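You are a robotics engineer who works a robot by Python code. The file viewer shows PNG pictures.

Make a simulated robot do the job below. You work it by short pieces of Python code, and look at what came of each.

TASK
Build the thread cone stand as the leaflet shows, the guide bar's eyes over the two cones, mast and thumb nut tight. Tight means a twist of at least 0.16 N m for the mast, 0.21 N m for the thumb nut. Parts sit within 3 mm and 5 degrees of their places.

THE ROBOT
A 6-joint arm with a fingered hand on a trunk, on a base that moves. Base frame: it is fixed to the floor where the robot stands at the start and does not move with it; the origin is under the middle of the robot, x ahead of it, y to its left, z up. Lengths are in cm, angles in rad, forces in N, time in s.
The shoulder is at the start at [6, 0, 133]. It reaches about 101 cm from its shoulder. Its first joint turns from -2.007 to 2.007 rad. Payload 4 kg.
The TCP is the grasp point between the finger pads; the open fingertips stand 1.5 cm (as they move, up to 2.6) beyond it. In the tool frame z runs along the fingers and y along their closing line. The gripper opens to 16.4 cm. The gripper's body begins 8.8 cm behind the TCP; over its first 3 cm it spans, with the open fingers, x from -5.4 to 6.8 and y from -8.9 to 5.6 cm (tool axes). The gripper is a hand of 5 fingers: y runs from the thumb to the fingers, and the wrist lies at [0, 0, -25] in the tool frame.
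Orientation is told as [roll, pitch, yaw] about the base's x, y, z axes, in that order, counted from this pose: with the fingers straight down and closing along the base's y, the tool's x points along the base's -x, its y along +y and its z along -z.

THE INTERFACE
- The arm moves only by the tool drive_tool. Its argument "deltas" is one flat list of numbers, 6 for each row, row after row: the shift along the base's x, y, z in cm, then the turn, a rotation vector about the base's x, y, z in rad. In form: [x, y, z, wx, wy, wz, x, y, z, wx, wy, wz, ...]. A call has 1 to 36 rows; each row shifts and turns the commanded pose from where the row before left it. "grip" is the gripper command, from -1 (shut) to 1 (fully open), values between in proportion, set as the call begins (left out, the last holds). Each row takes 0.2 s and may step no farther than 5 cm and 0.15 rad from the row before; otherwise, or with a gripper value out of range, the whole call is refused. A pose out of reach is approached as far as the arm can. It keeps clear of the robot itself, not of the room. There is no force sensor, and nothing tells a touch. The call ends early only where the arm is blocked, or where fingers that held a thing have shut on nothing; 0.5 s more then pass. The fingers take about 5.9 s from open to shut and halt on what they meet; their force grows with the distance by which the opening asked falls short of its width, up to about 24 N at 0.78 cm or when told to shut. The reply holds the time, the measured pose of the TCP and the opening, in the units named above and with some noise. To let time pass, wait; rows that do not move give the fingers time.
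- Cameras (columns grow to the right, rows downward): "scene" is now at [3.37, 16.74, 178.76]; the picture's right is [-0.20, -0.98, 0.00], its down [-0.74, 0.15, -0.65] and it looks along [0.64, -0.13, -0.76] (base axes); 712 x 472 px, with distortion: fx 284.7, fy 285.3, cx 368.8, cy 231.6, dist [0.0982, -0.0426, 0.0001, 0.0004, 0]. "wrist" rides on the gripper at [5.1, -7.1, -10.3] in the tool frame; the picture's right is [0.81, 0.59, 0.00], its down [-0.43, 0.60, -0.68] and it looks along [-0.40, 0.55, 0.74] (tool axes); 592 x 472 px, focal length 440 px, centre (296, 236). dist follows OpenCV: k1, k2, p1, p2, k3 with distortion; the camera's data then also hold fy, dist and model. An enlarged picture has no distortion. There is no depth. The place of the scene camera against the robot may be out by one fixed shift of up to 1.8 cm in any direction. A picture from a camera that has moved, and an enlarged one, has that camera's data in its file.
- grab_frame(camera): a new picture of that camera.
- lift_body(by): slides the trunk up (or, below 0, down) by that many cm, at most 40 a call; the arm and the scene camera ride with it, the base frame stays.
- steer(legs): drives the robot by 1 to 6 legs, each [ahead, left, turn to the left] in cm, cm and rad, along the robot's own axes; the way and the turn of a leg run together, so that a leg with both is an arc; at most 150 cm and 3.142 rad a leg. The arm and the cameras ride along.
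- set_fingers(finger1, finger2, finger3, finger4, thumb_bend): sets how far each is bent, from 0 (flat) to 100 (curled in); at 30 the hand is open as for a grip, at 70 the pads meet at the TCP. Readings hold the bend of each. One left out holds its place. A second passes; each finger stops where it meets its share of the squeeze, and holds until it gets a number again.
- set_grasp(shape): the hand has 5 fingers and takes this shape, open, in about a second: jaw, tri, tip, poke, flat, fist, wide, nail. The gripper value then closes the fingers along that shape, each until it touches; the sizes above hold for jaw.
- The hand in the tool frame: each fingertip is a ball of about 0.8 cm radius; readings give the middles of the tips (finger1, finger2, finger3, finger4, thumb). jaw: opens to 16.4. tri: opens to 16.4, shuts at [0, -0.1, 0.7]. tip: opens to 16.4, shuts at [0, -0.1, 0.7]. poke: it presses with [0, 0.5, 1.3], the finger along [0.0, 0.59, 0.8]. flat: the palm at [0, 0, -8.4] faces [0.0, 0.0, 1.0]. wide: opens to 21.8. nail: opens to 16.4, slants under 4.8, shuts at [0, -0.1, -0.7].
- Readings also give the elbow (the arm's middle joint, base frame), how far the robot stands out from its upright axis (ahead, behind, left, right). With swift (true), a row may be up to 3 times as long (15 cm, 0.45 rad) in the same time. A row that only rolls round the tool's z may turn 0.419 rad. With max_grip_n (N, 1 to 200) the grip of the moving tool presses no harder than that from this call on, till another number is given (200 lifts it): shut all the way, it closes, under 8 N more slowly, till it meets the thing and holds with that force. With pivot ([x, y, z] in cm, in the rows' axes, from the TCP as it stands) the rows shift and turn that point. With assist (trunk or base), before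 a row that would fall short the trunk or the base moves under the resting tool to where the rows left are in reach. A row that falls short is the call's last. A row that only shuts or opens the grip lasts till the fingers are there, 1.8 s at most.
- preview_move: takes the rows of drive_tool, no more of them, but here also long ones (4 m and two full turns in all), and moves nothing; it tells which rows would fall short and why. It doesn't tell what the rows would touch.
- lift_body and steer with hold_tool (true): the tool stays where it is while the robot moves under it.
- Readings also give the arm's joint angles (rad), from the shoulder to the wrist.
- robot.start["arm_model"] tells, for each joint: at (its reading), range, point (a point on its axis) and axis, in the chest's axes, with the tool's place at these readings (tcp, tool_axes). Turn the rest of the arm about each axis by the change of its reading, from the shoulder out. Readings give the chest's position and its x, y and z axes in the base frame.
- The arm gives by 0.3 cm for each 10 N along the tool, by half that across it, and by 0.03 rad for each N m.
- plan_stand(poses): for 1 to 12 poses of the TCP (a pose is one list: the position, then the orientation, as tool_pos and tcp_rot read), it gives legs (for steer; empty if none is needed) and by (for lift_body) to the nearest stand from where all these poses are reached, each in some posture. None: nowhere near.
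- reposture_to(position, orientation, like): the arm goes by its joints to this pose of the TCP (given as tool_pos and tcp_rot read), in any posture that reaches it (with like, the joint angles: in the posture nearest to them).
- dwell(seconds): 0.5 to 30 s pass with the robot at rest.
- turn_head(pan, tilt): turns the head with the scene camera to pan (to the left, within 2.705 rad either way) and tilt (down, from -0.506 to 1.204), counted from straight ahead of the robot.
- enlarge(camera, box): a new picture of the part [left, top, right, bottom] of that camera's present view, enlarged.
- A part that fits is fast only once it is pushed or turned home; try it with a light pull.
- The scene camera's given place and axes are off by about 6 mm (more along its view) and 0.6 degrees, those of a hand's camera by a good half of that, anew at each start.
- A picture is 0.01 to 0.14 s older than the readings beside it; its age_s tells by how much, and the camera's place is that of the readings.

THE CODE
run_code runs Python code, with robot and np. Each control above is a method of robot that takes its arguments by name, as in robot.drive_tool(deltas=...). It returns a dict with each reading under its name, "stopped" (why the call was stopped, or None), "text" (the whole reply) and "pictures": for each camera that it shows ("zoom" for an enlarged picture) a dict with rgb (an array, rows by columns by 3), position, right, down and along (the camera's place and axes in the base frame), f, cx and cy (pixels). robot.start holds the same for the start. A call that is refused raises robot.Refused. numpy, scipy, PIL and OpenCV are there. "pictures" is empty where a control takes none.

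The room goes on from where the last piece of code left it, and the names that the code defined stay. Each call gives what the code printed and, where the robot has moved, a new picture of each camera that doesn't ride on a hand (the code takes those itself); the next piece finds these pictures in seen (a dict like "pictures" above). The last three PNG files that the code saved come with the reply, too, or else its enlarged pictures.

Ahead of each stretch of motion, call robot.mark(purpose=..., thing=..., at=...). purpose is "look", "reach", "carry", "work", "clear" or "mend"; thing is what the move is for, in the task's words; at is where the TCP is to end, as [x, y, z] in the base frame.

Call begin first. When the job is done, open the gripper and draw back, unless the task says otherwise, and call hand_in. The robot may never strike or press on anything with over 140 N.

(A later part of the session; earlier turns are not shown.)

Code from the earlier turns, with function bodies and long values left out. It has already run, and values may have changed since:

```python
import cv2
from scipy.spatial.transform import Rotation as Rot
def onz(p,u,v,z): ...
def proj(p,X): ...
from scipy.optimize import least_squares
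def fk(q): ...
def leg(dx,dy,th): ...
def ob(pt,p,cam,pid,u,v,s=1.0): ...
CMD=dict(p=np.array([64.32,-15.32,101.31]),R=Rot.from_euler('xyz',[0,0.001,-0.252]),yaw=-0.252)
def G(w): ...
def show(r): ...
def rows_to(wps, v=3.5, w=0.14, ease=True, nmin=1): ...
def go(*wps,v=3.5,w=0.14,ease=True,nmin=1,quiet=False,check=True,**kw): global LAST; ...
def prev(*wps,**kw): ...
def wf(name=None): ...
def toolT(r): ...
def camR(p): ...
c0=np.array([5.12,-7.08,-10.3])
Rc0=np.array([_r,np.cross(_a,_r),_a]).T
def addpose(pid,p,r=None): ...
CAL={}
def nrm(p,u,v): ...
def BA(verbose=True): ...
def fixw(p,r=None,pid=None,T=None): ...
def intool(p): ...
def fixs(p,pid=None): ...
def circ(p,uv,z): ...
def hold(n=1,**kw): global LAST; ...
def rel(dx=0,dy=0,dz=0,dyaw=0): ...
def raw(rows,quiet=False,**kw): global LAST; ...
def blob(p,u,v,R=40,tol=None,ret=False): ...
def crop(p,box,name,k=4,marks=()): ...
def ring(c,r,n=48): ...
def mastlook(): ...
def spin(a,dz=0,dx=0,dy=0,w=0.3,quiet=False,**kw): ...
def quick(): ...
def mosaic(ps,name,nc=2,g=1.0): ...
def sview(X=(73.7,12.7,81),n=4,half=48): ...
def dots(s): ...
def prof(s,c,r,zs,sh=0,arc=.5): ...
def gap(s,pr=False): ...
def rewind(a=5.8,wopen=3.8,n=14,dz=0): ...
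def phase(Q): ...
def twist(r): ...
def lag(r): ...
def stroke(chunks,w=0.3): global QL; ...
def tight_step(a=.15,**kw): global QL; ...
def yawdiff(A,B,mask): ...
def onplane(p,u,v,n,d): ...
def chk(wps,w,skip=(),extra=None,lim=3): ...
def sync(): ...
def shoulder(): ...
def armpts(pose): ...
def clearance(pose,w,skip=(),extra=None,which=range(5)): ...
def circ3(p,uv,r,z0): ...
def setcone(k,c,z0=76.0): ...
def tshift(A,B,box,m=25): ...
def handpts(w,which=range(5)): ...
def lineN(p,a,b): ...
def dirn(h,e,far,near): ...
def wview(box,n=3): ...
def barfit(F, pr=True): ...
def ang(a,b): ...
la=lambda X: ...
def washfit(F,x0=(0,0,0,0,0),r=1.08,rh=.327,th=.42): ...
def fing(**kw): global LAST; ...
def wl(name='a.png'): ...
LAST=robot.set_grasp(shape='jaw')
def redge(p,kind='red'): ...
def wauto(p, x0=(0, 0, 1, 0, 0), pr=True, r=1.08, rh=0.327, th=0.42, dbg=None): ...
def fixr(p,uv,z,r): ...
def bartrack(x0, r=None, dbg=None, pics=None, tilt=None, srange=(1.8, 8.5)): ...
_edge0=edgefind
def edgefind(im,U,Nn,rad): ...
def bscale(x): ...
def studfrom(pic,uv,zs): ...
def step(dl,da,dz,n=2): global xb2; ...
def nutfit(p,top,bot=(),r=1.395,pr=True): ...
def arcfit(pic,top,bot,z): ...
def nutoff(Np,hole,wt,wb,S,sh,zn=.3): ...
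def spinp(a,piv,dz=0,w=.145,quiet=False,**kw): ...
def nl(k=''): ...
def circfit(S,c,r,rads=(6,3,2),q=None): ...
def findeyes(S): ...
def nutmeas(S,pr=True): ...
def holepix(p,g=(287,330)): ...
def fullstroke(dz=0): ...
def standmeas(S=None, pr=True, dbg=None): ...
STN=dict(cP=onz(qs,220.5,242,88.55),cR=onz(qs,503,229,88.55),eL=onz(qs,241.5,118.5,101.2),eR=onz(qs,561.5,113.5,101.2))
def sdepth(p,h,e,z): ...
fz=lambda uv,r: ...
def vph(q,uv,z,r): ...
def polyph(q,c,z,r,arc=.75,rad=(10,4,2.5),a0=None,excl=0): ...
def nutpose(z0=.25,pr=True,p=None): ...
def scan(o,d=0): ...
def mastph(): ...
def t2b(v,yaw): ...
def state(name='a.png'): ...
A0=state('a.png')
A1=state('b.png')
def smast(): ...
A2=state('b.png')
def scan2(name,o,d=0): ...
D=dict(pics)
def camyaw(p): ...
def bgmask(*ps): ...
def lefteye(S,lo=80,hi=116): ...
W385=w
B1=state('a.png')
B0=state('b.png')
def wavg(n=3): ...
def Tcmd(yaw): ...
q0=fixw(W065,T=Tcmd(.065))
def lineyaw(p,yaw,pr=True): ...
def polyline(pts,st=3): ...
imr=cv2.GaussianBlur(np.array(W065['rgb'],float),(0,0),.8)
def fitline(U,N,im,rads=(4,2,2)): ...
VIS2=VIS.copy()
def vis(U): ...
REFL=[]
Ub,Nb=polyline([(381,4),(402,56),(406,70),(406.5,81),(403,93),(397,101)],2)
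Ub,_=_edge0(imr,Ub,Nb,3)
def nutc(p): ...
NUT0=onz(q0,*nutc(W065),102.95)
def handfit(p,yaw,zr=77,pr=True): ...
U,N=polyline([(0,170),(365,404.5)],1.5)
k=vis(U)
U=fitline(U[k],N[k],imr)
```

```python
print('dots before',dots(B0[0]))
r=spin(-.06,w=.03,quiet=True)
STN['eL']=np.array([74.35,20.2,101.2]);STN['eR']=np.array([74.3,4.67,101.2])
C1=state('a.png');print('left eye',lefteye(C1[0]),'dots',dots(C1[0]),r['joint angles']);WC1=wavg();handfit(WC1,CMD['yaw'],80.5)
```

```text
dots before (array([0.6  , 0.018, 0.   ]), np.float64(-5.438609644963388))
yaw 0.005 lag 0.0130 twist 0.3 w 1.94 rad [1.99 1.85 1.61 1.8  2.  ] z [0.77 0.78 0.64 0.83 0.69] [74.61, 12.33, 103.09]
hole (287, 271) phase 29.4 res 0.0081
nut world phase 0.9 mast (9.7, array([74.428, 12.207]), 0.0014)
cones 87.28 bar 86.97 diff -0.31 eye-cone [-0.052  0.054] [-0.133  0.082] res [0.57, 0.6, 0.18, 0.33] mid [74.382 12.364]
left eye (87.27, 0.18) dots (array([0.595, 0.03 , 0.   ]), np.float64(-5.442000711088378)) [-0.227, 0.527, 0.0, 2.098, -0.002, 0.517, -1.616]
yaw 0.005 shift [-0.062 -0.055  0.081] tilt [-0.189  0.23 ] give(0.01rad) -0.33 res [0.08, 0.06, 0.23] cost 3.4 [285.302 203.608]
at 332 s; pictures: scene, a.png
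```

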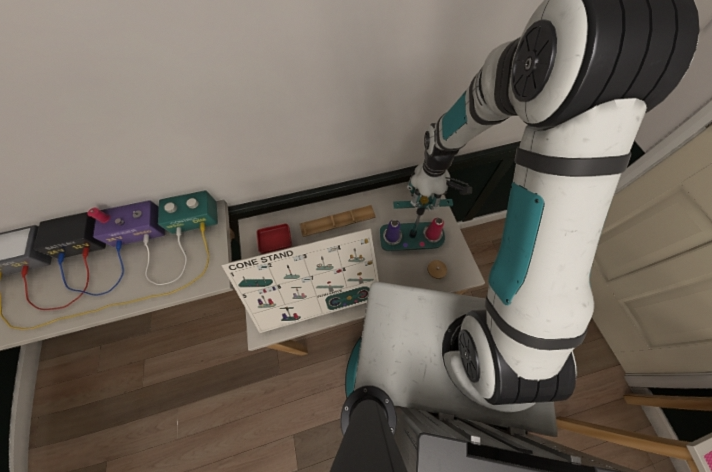

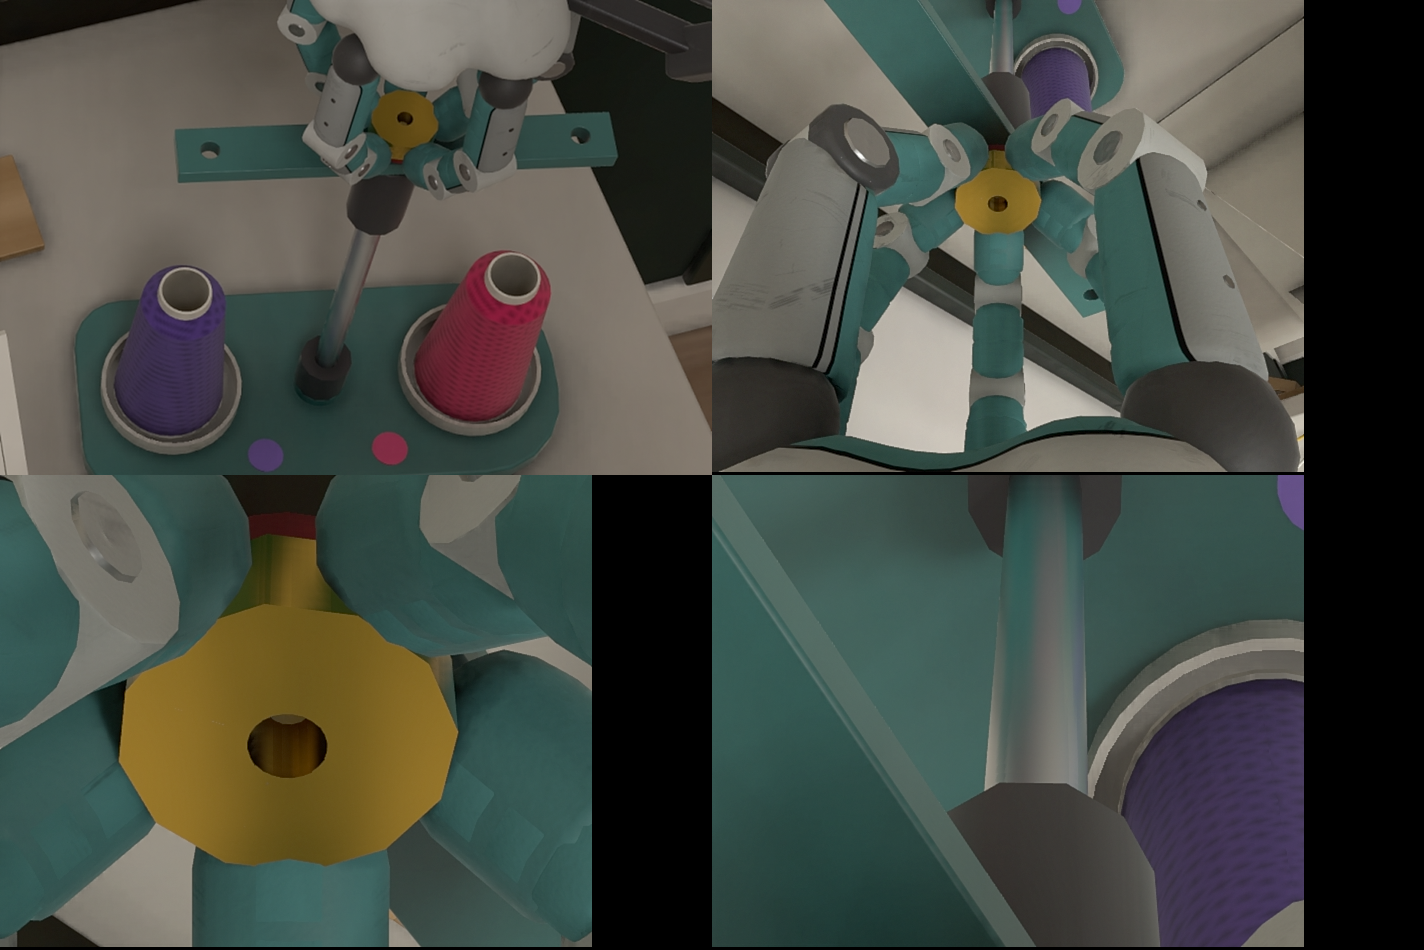

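```python
WC1=wavg(4);handfit(WC1,CMD['yaw'],80.5)
r=raw([[0]*6]*4,grip=G(3.6),quiet=True)
D1=state('a.png');print('left eye',lefteye(D1[0]),'dots',dots(D1[0]),r['joint angles'],r['tcp_rot']);WD1=wavg(4)
VISc=VIS2.copy()
handfit(WD1,CMD['yaw'],80.5)
mosaic([WC1,WD1],'b.png',g=.8)
```

```text
yaw 0.005 shift [-0.058 -0.05   0.073] tilt [-0.176  0.226] give(0.01rad) -0.32 res [0.08, 0.06, 0.23] cost 3.3 [285.302 203.606]
yaw 0.005 lag 0.0070 twist -0.7 w 3.55 rad [2.62 2.66 2.61 2.62 2.68] z [0.73 0.71 0.67 0.55 0.67] [74.28, 12.44, 103.08]
hole (277, 277) phase 29.6 res 0.0098
nut world phase 0.7 mast (9.1, array([74.311, 12.3  ]), 0.0014)
cones 87.31 bar 86.41 diff -0.90 eye-cone [0.067 0.043] [-0.175  0.078] res [0.25, 0.33, 0.15, 0.34] mid [74.379 12.366]
left eye (86.44, 0.14) dots (array([0.627, 0.015, 0.   ]), np.float64(-5.45588396402621)) [-0.225, 0.527, 0.0, 2.098, 0.002, 0.518, -1.611] [0.001, 0.002, 0.012]
yaw 0.005 shift [-0.147 -0.035  0.042] tilt [0.033 0.265] give(0.01rad) -1.14 res [0.07, 0.07, 0.19] cost 6.8 [282.818 205.158]
at 333 s; pictures: scene, a.png, b.png
```

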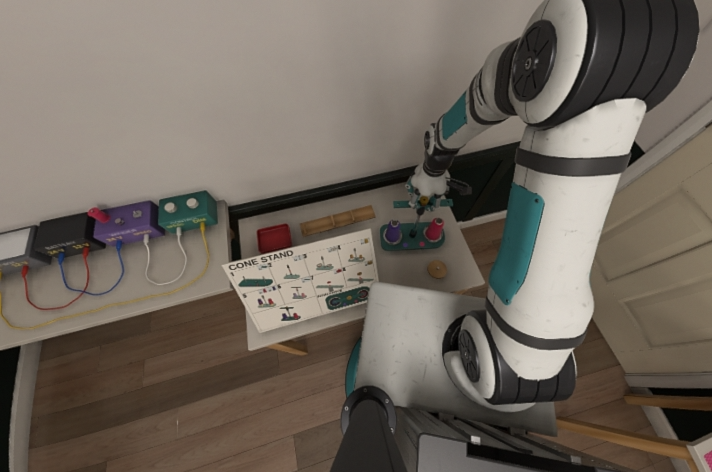

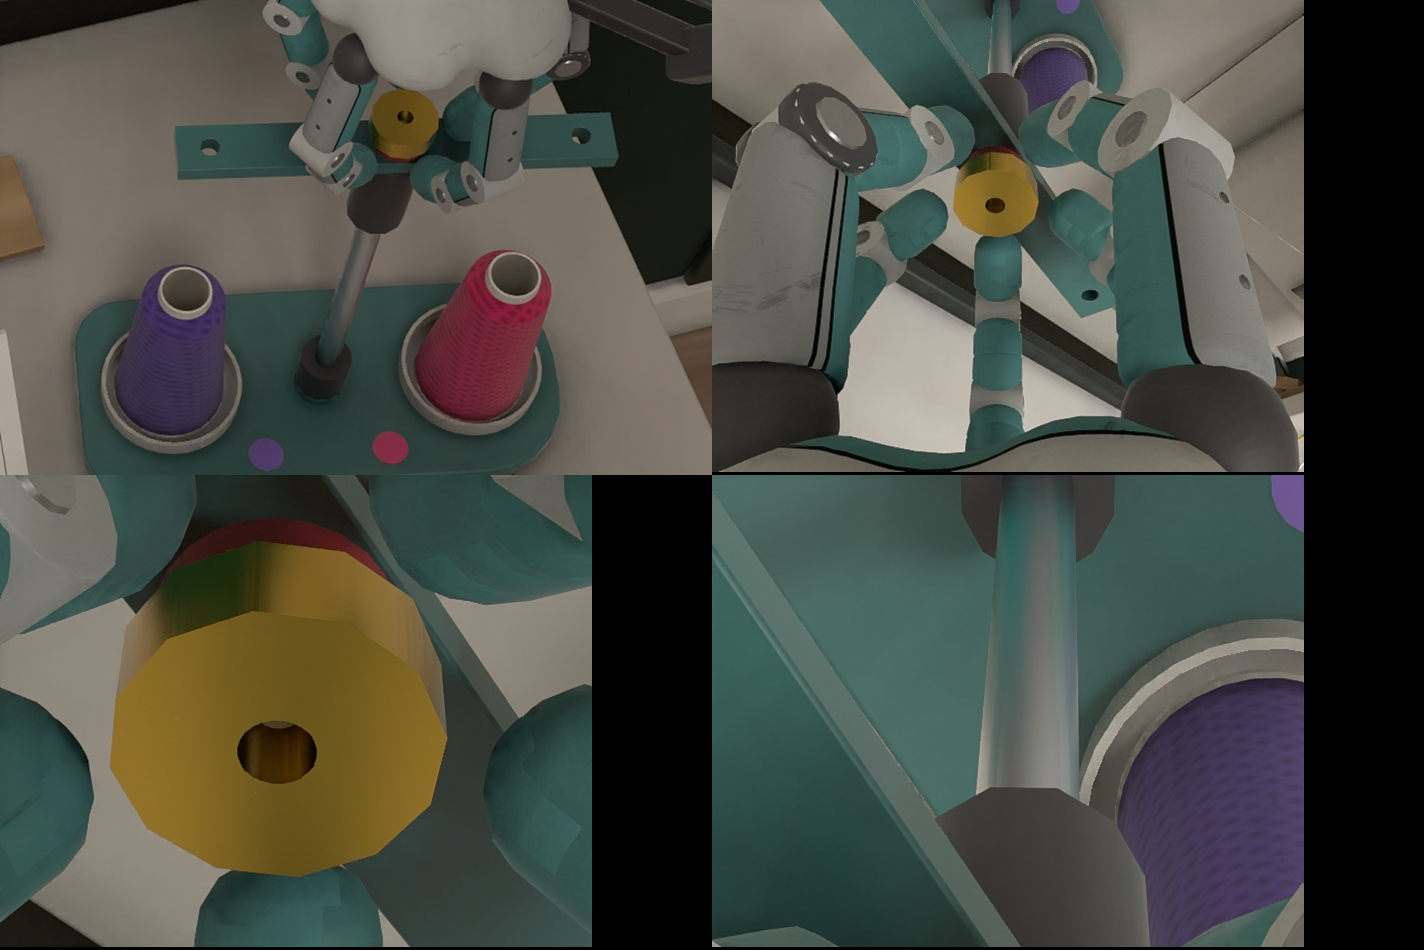

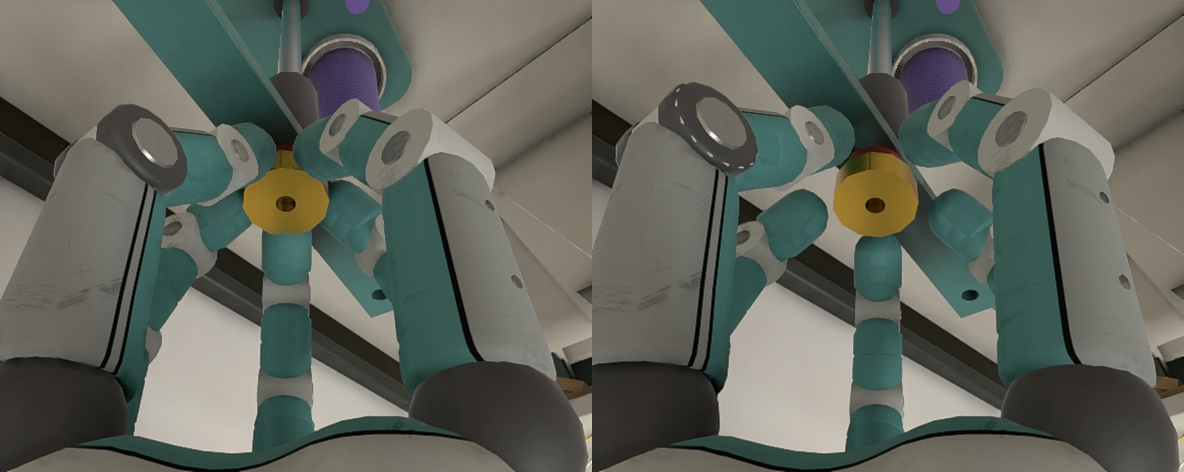

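```python
robot.mark(purpose='work',thing='thumb nut and mast',at=[74.45,12.33,103.0])
def tstep(a,dz=0,name='a.png',settle=4):
    r=raw([[0,0,dz/2,0,0,-a/2]]*2+[[0]*6]*settle,quiet=True)
    St=state(name);W=wavg(3);print('dots',dots(St[0]),r['joint angles']);handfit(W,CMD['yaw'],80.5);return St,W
r=raw([[.11,-.015,-.08,0,0,0]]+[[0]*6]*3,grip=-1,max_grip_n=22,quiet=True)
E0=state('a.png');WE0=wavg(3);handfit(WE0,CMD['yaw'],80.5)
E1=tstep(.05,-.04,'b.png')
```

```text
yaw 0.005 lag 0.0070 twist 0.1 w 2.10 rad [1.95 1.88 1.72 1.83 1.91] z [0.69 0.7  0.63 0.7  0.72] [74.58, 12.32, 103.12]
hole (292, 287) phase 29.6 res 0.0102
nut world phase 0.7 mast (9.1, array([74.505, 12.253]), 0.0018)
cones 87.28 bar 86.41 diff -0.87 eye-cone [0.08  0.052] [-0.154  0.079] res [0.19, 0.23, 0.15, 0.34] mid [74.357 12.369]
yaw 0.005 shift [-0.055 -0.115 -0.078] tilt [-0.082  0.381] give(0.01rad) -1.18 res [0.08, 0.06, 0.23] cost 3.3 [286.481 207.74 ]
yaw -0.045 lag 0.0110 twist -1.2 w 2.09 rad [1.9  1.96 1.67 1.7  1.81] z [0.62 0.65 0.56 0.49 0.66] [74.6, 12.3, 103.09]
hole (292, 288) phase 26.2 res 0.0102
nut world phase 1.2 mast (9.0, array([74.52 , 12.268]), 0.0016)
cones 87.29 bar 86.38 diff -0.91 eye-cone [0.07  0.041] [-0.176  0.069] res [0.34, 0.3, 0.17, 0.34] mid [74.382 12.366]
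dots (array([ 0.628,  0.014, -0.   ]), np.float64(-5.422257363523583)) [-0.225, 0.532, 0.0, 2.094, -0.005, 0.511, -1.56]
yaw -0.045 shift [-0.036 -0.101 -0.124] tilt [-0.47  -0.015] give(0.01rad) -0.72 res [0.1, 0.08, 0.25] cost 3.6 [286.779 208.062]
at 336 s; pictures: scene, a.png, b.png
```

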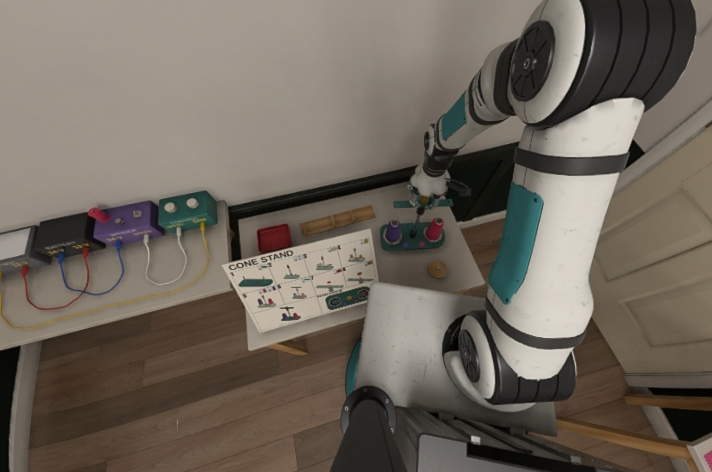

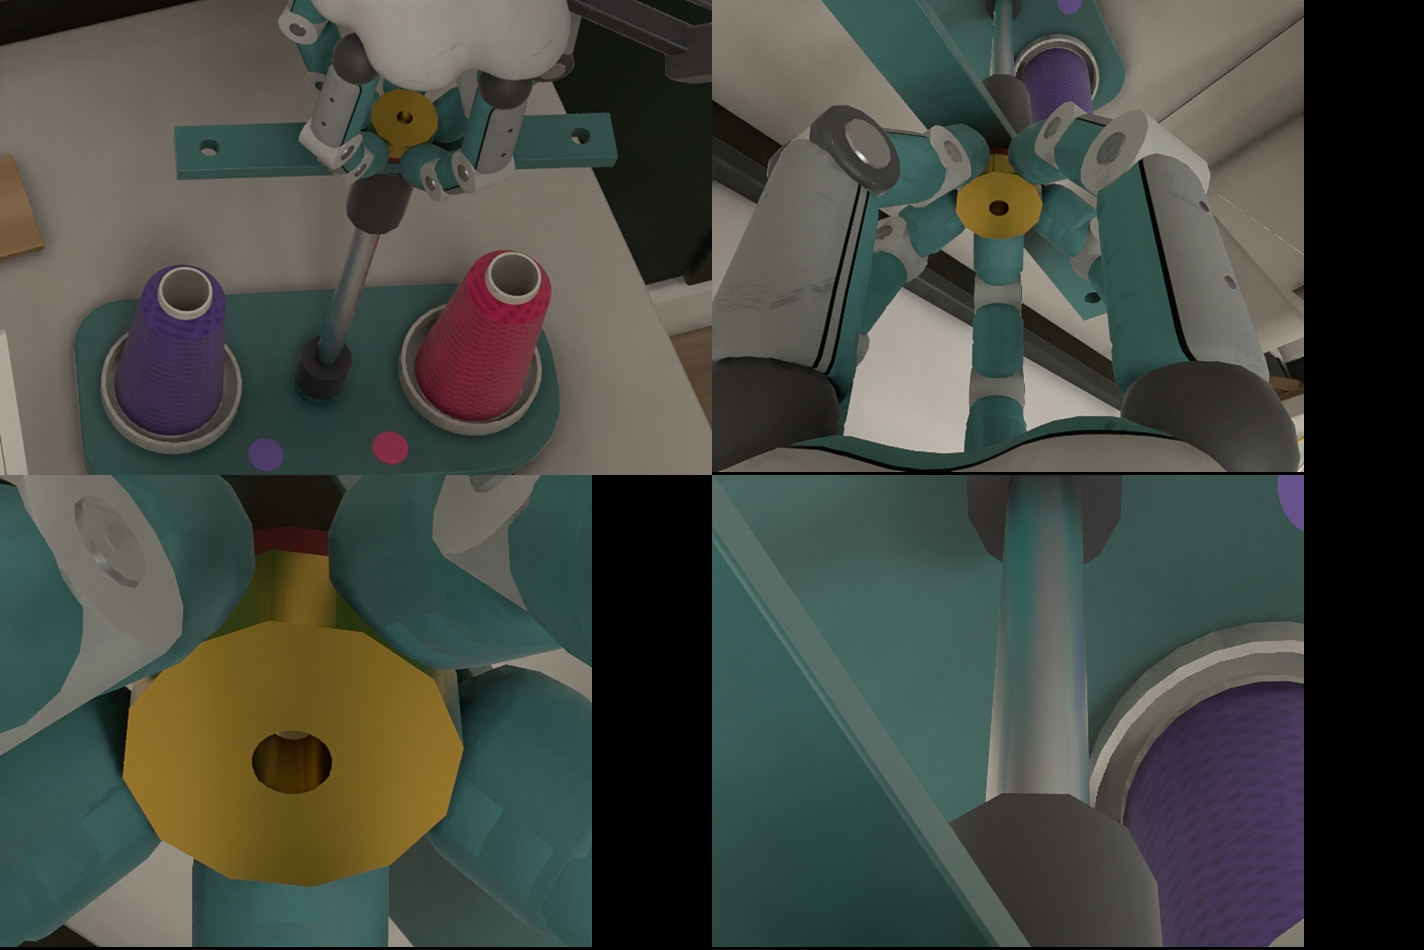

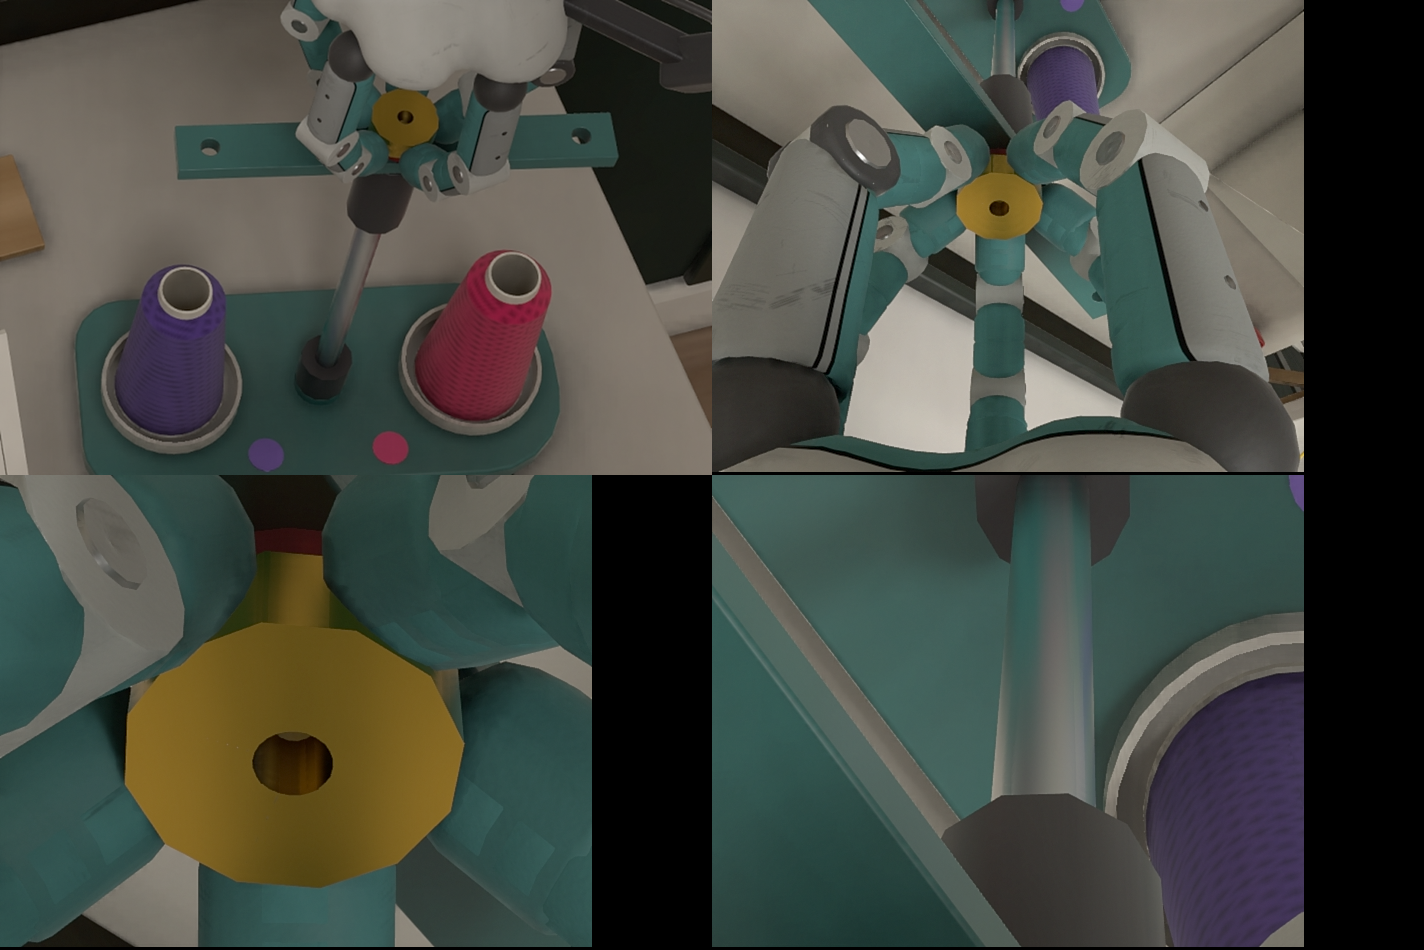

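```python
E2=tstep(.09,-.03,'b.png')
```

```text
yaw -0.135 lag 0.0120 twist -1.5 w 2.09 rad [1.96 1.88 1.62 1.69 1.81] z [0.58 0.58 0.58 0.54 0.66] [74.65, 12.34, 102.99]
hole (297, 286) phase 22.7 res 0.0096
nut world phase 29.6 mast (9.3, array([74.524, 12.319]), 0.0017)
cones 87.30 bar 86.36 diff -0.94 eye-cone [0.081 0.059] [-0.174  0.093] res [0.17, 0.26, 0.21, 0.28] mid [74.357 12.359]
dots (array([0.614, 0.005, 0.   ]), np.float64(-5.509762501931185)) [-0.225, 0.534, 0.0, 2.094, 0.0, 0.513, -1.475]
yaw -0.135 shift [ 0.021 -0.088 -0.163] tilt [-0.041  0.025] give(0.01rad) -0.65 res [0.13, 0.08, 0.21] cost 3.5 [287.859 207.567]
at 338 s; pictures: scene, b.png
```

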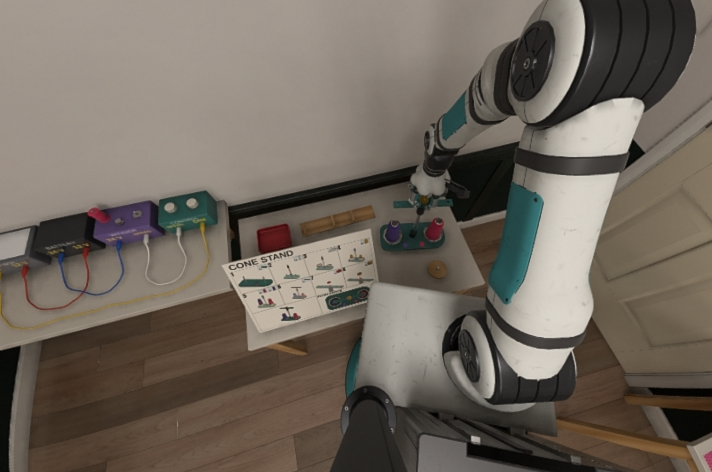

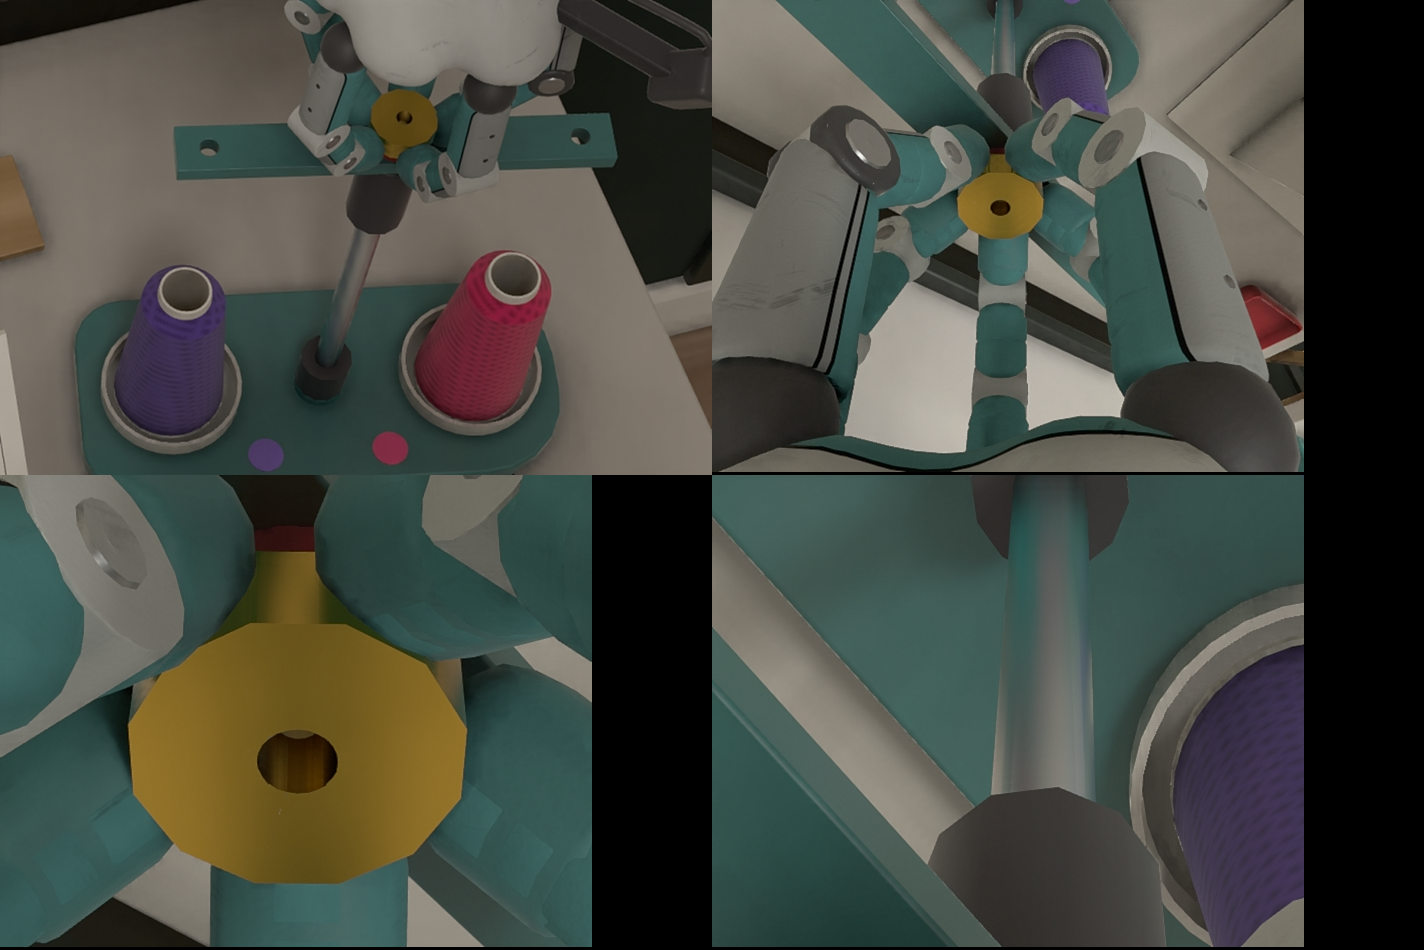

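```python
E3=tstep(.1,-.02,'b.png')
```

```text
yaw -0.235 lag 0.0130 twist -3.1 w 2.11 rad [2.01 1.89 1.62 1.69 1.92] z [0.7  0.6  0.58 0.54 0.7 ] [74.7, 12.33, 102.97]
hole (301, 283) phase 16.7 res 0.0143
nut world phase 29.8 mast (8.1, array([74.453, 12.265]), 0.0013)
cones 87.30 bar 85.06 diff -2.24 eye-cone [0.241 0.054] [-0.364  0.11 ] res [0.17, 0.29, 0.15, 0.18] mid [74.381 12.359]
dots (array([0.634, 0.008, 0.   ]), np.float64(-5.445222543486764)) [-0.227, 0.538, 0.0, 2.087, -0.003, 0.52, -1.374]
yaw -0.235 shift [ 0.118 -0.045 -0.258] tilt [-0.21   0.453] give(0.01rad) -0.23 res [0.11, 0.05, 0.1] cost 2.2 [288.731 206.803]
at 339 s; pictures: scene, b.png
```

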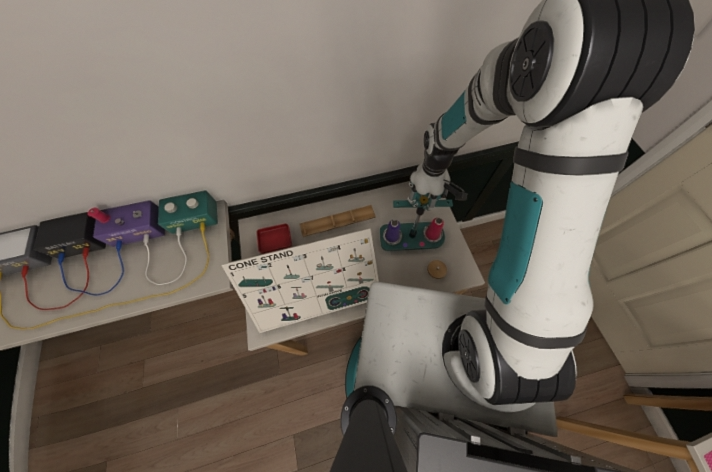

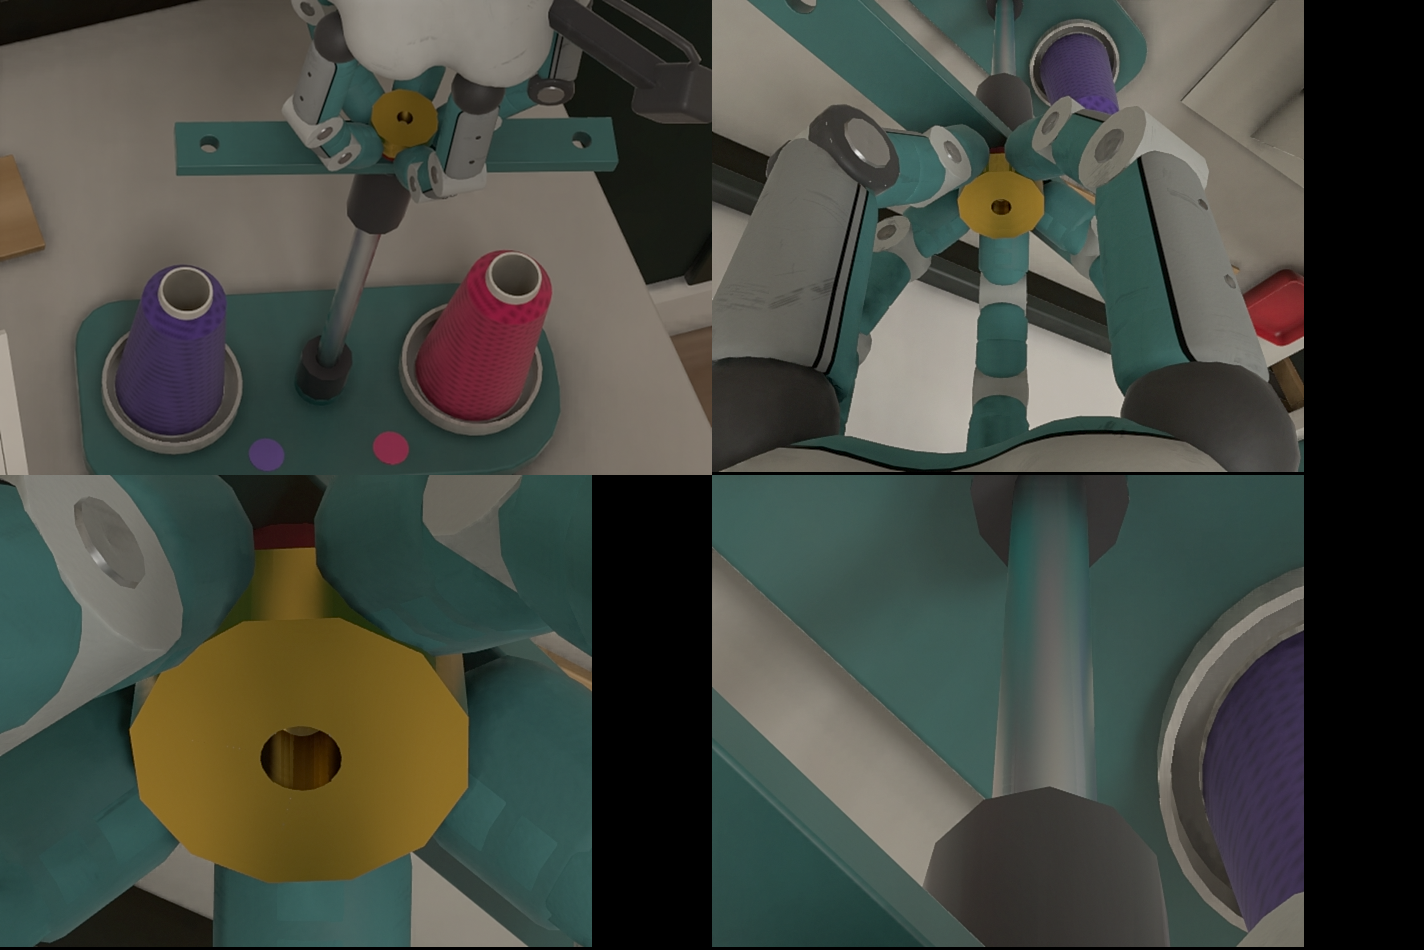

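```python
def poly12(q,c,z,r,rads=(8,4,2.5),dbg=None):
    im=cv2.GaussianBlur(np.array(q['rgb'],float),(0,0),.8);A=np.linspace(-np.pi,np.pi,180,endpoint=False);c=np.array(c[:2],float)
    for rd in rads:
        P=np.c_[c[0]+r*.98*np.cos(A),c[1]+r*.98*np.sin(A),np.full(len(A),z)];U=proj(q,P);Nn=U-proj(q,[*c,z]);Nn/=np.linalg.norm(Nn,axis=1)[:,None];E,_=_edge0(im,U,Nn,rd);Q=np.array([onz(q,u,v,z)[:2] for u,v in E]);best=None
        def f(x):
            D=Q-x[:2];a=np.arctan2(D[:,1],D[:,0]);an=(a-x[2])%(np.pi/6)-np.pi/12;return np.linalg.norm(D,axis=1)*np.cos(an)-(x[3]+x[4]*np.cos(2*a)+x[5]*np.sin(2*a))*np.cos(np.pi/12)
        for ph in np.linspace(0,np.pi/6,4,endpoint=False):
            s=least_squares(f,[*c,ph,r,0,0],loss='cauchy',f_scale=.005)
            if best is None or s.cost<best.cost: best=s
        c=best.x[:2];r=best.x[3]
    return np.degrees(best.x[2])%30,c,r,np.median(np.abs(best.fun))
def nutph(p):
    hp=holepix(p,(287,280));q=intool(p);return poly12(q,onz(q,*hp,.2),.2,1.41,(10,6,5))
for n,St,y,g in(('A0',A0,.065,-1.13),('A1',A1,.265,-1.44),('B1',B1,.265,-.62),('B0',B0,.065,-.05),('C1',C1,.005,-.32),('D1',D1,.005,-1.14),('E0',E0,.005,-1.18),('E1',E1[0],-.045,-.72),('E2',E2[0],-.135,-.65),('E3',E3[0],-.235,-.23)):
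    ph,c,rr,e=nutph(St[2]);m=polyph(fixs(St[0]),(74.35,12.35),95.5,1.28,arc=1.1,rad=(5,3,2))
    print(n,'tool %.2f'%ph,'r %.3f res %.4f'%(rr,e),'nut world %.2f'%((np.degrees(y+g/100)-ph+15)%30-15),'mast',m[0],'bar',lefteye(St[0]))
```

```text
A0 tool 4.12 r 1.408 res 0.0013 nut world -1.04 mast 8.2 bar (85.42, 0.21)
A1 tool 15.05 r 1.407 res 0.0013 nut world -0.69 mast 8.0 bar (85.46, 0.19)
B1 tool 27.45 r 1.408 res 0.0009 nut world -12.62 mast 25.4 bar (103.1, 0.21)
B0 tool 27.35 r 1.406 res 0.0013 nut world 6.35 mast 14.9 bar (92.84, 0.17)
C1 tool 29.52 r 1.406 res 0.0013 nut world 0.59 mast 9.5 bar (87.27, 0.18)
D1 tool 29.38 r 1.405 res 0.0010 nut world 0.26 mast 9.2 bar (86.44, 0.14)
E0 tool 29.39 r 1.423 res 0.0012 nut world 0.22 mast 9.0 bar (86.48, 0.15)
E1 tool 27.00 r 1.428 res 0.0012 nut world 0.01 mast 8.8 bar (86.39, 0.17)
E2 tool 21.77 r 1.427 res 0.0012 nut world 0.12 mast 9.1 bar (86.5, 0.2)
E3 tool 18.23 r 1.431 res 0.0012 nut world -1.83 mast 8.5 bar (85.15, 0.16)
at 339 s; pictures: none, as the robot has not moved
```

```python
E4=tstep(.05,0,'b.png')
def extra(E):
    x,_=handfit(E[1],CMD['yaw'],80.5,pr=False);ph=nutph(E[0][2])[0];print('nut tool %.2f world %.2f'%(ph,(np.degrees(CMD['yaw']+x[5]/100)-ph+15)%30-15),'mast',smast()[0][0])
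extra(E4)
```

```text
yaw -0.285 lag 0.0240 twist -1.7 w 2.17 rad [2.01 1.89 1.62 1.65 1.71] z [0.7  0.59 0.58 0.48 0.63] [74.69, 12.3, 102.97]
hole (302, 285) phase 15.8 res 0.0107
nut world phase 27.9 mast (9.1, array([74.418, 12.394]), 0.006)
cones 87.12 bar 84.88 diff -2.24 eye-cone [0.241 0.051] [-0.364  0.107] res [0.52, 0.21, 0.17, 0.22] mid [74.378 12.356]
dots (array([0.63 , 0.003, 0.   ]), np.float64(-5.478899727222493)) [-0.223, 0.536, 0.0, 2.091, 0.003, 0.515, -1.342]
yaw -0.285 shift [ 0.099 -0.077 -0.236] tilt [0.106 0.093] give(0.01rad) 0.73 res [0.13, 0.07, 0.13] cost 2.2 [289.039 207.159]
nut tool 16.52 world -2.43 mast 7.8
at 341 s; pictures: scene, b.png
```

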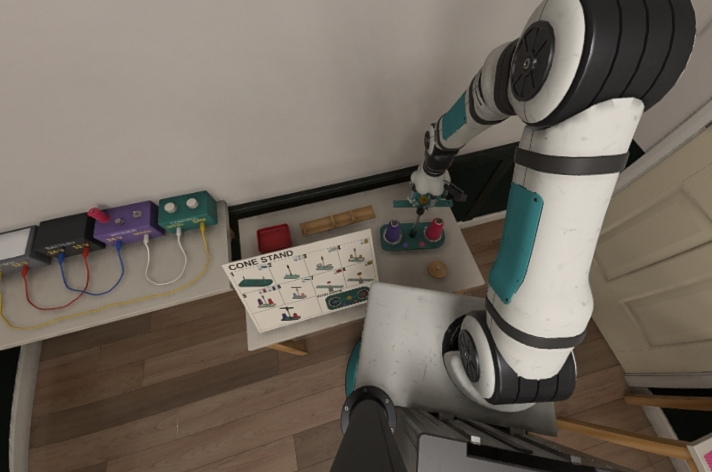

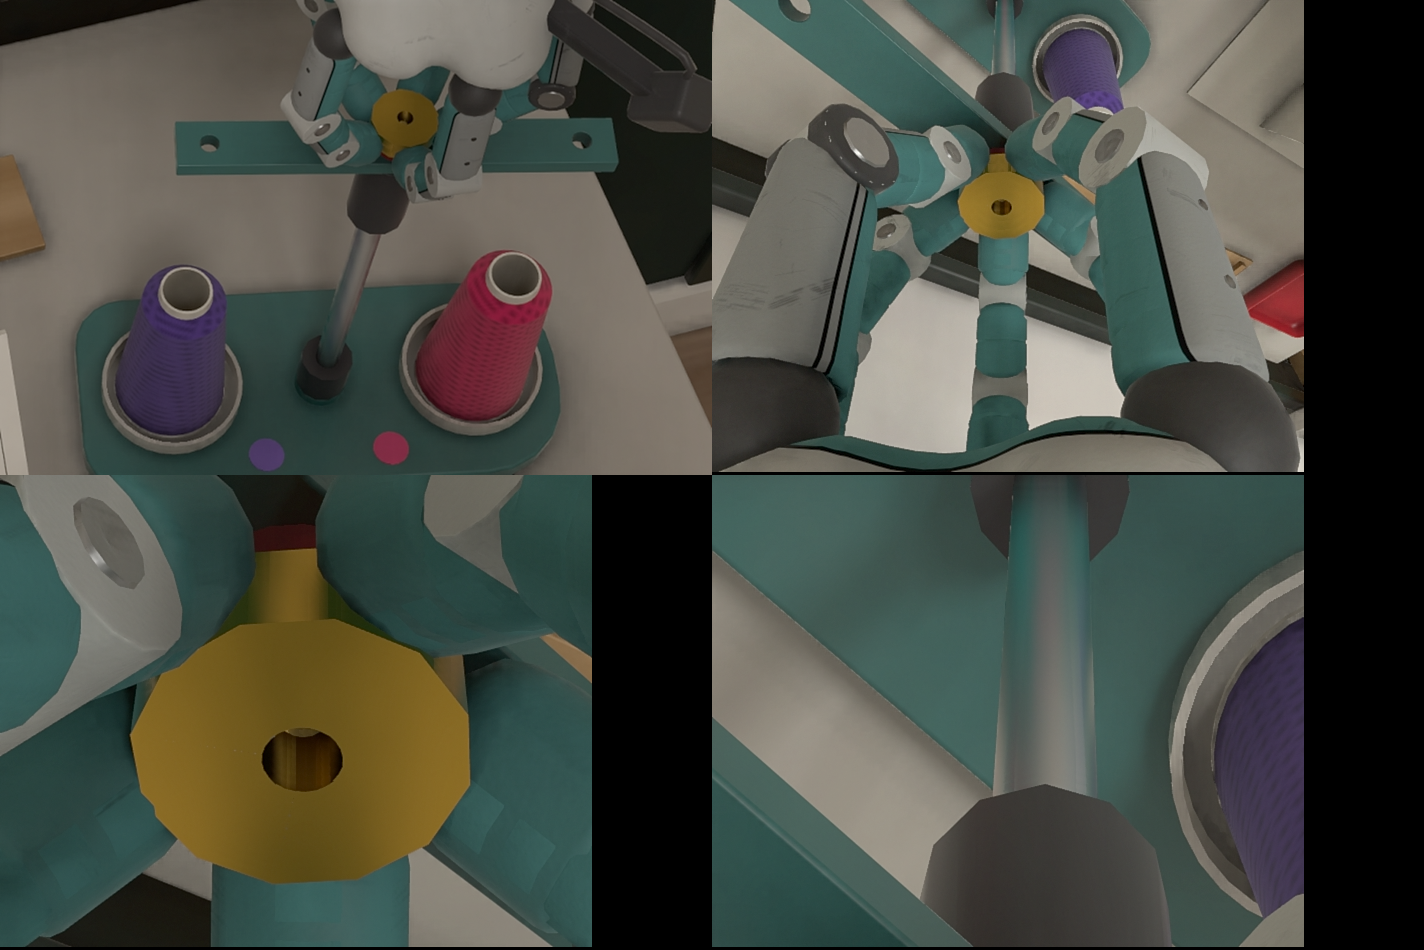

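```python
ims=[]
for n,c in(('S33',(73.62,12.74)),('S34',(73.62,12.74)),('S35',(73.62,12.74)),('S36',(74.33,12.4)),('A0[0]',(74.33,12.4)),('E4',(74.33,12.4))):
    o=D[n] if n in D else E4[0][0];q=fixs(o);u,v_=proj(q,[*c,102.2]);h=int(o['f']/2134*75)
    im=np.array(o['rgb'])[max(int(v_)-h,0):int(v_)+h,int(u)-h:int(u)+h];ims.append({'rgb':cv2.resize(im.astype(np.float32),(470,470),interpolation=cv2.INTER_CUBIC).clip(0,255)})
    print(n,poly12(q,c,102.95,1.395,(4,2.5,2)))
mosaic(ims,'a.png',nc=3,g=.7)
```

```text
S33 (np.float64(20.31335909275931), array([73.773, 12.653]), np.float64(1.39435024017814), np.float64(0.01593778636412413))
S34 (np.float64(26.927334431112886), array([73.725, 12.65 ]), np.float64(1.4135941793870324), np.float64(0.014888438909504198))
S35 (np.float64(10.855443180357224), array([73.687, 12.709]), np.float64(1.403220061280392), np.float64(0.00709392460869307))
S36 (np.float64(1.4613975583529741), array([74.297, 12.326]), np.float64(1.3491577139681998), np.float64(0.011612970668203437))
A0[0] (np.float64(29.85255469849481), array([74.386, 12.344]), np.float64(1.3998002892238661), np.float64(0.005277395166829568))
E4 (np.float64(28.442211144497907), array([74.385, 12.343]), np.float64(1.401237835217162), np.float64(0.004297295409967705))
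at 341 s; pictures: a.png
```

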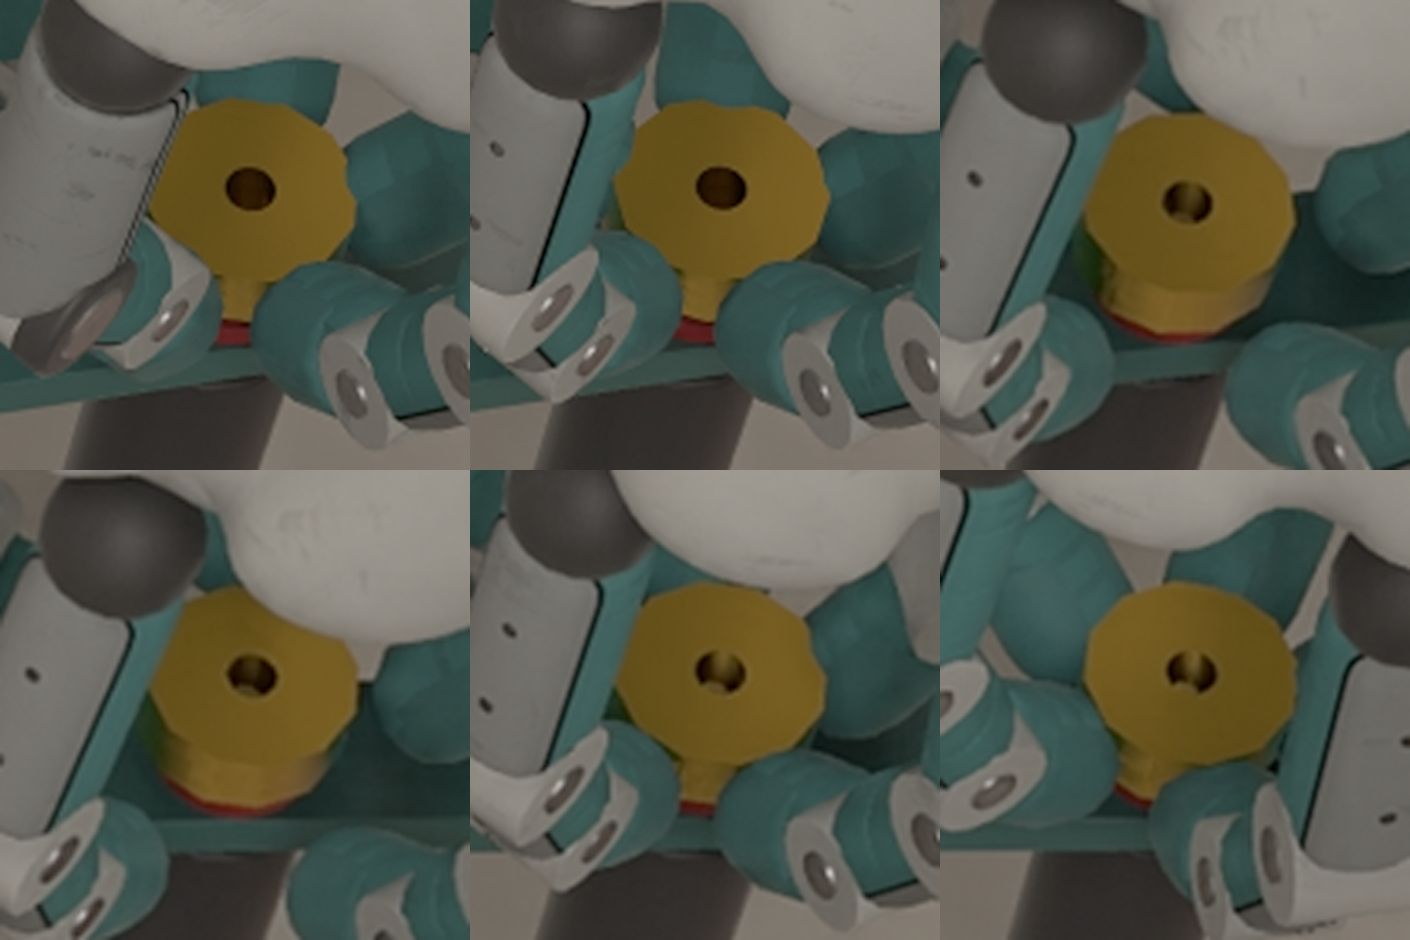

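```python
WE4=wavg(4);handfit(WE4,CMD['yaw'],80.5);print(LAST['bend'],LAST['tcp_rot'],LAST['joint angles'])
r=robot.set_fingers(finger1=61,finger2=61,finger3=61,finger4=61,thumb_bend=61);LAST=r;show(r)
F0=state('a.png');WF0=wavg(4);handfit(WF0,CMD['yaw'],80.5);extra((F0,WF0));print(dots(F0[0]))
mosaic([WE4,WF0],'b.png',g=.8)
```

```text
yaw -0.285 shift [ 0.096 -0.08  -0.231] tilt [0.101 0.096] give(0.01rad) 0.73 res [0.14, 0.07, 0.14] cost 2.1 [289.045 207.153]
[64.0, 65.0, 66.0, 67.0, 65.0] [0.0, 0.003, -0.261] [-0.223, 0.536, 0.0, 2.091, 0.003, 0.515, -1.342]
t 342.2 pos [74.69, 12.33, 102.98] rot [0.005, -0.001, -0.281] w 1.59 stopped None cmd [ 74.545  12.283 102.801] [ 0.     0.    -0.285]
  q [-0.222, 0.534, 0.0, 2.093, 0.007, 0.513, -1.328] bend [61.0, 61.0, 61.0, 61.0, 61.0] chest [24.27, 15.16, 132.98]
  tips [[2.49, -0.79, 0.76], [1.56, 2.17, 0.62], [-1.51, 2.24, 0.69], [-2.63, -0.91, 0.66], [-0.06, -2.67, 0.67]]
yaw -0.285 lag 0.0040 twist -0.3 w 1.59 rad [2.61 2.67 2.7  2.78 2.67] z [0.76 0.62 0.69 0.66 0.67] [74.69, 12.33, 102.98]
hole (295, 283) phase 15.9 res 0.0115
nut world phase 27.8 mast (8.2, array([74.505, 12.231]), 0.0015)
cones 87.38 bar 85.09 diff -2.29 eye-cone [0.261 0.028] [-0.355  0.098] res [0.18, 0.46, 0.2, 0.28] mid [74.368 12.364]
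yaw -0.285 shift [ 0.097 -0.025 -0.247] tilt [ 0.217 -0.165] give(0.01rad) -1.11 res [0.22, 0.06, 0.1] cost 4.8 [287.633 206.61 ]
nut tool 14.56 world -1.53 mast 8.0
(array([0.62 , 0.015, 0.   ]), np.float64(-5.457979087715604))
at 342 s; pictures: scene, a.png, b.png
```

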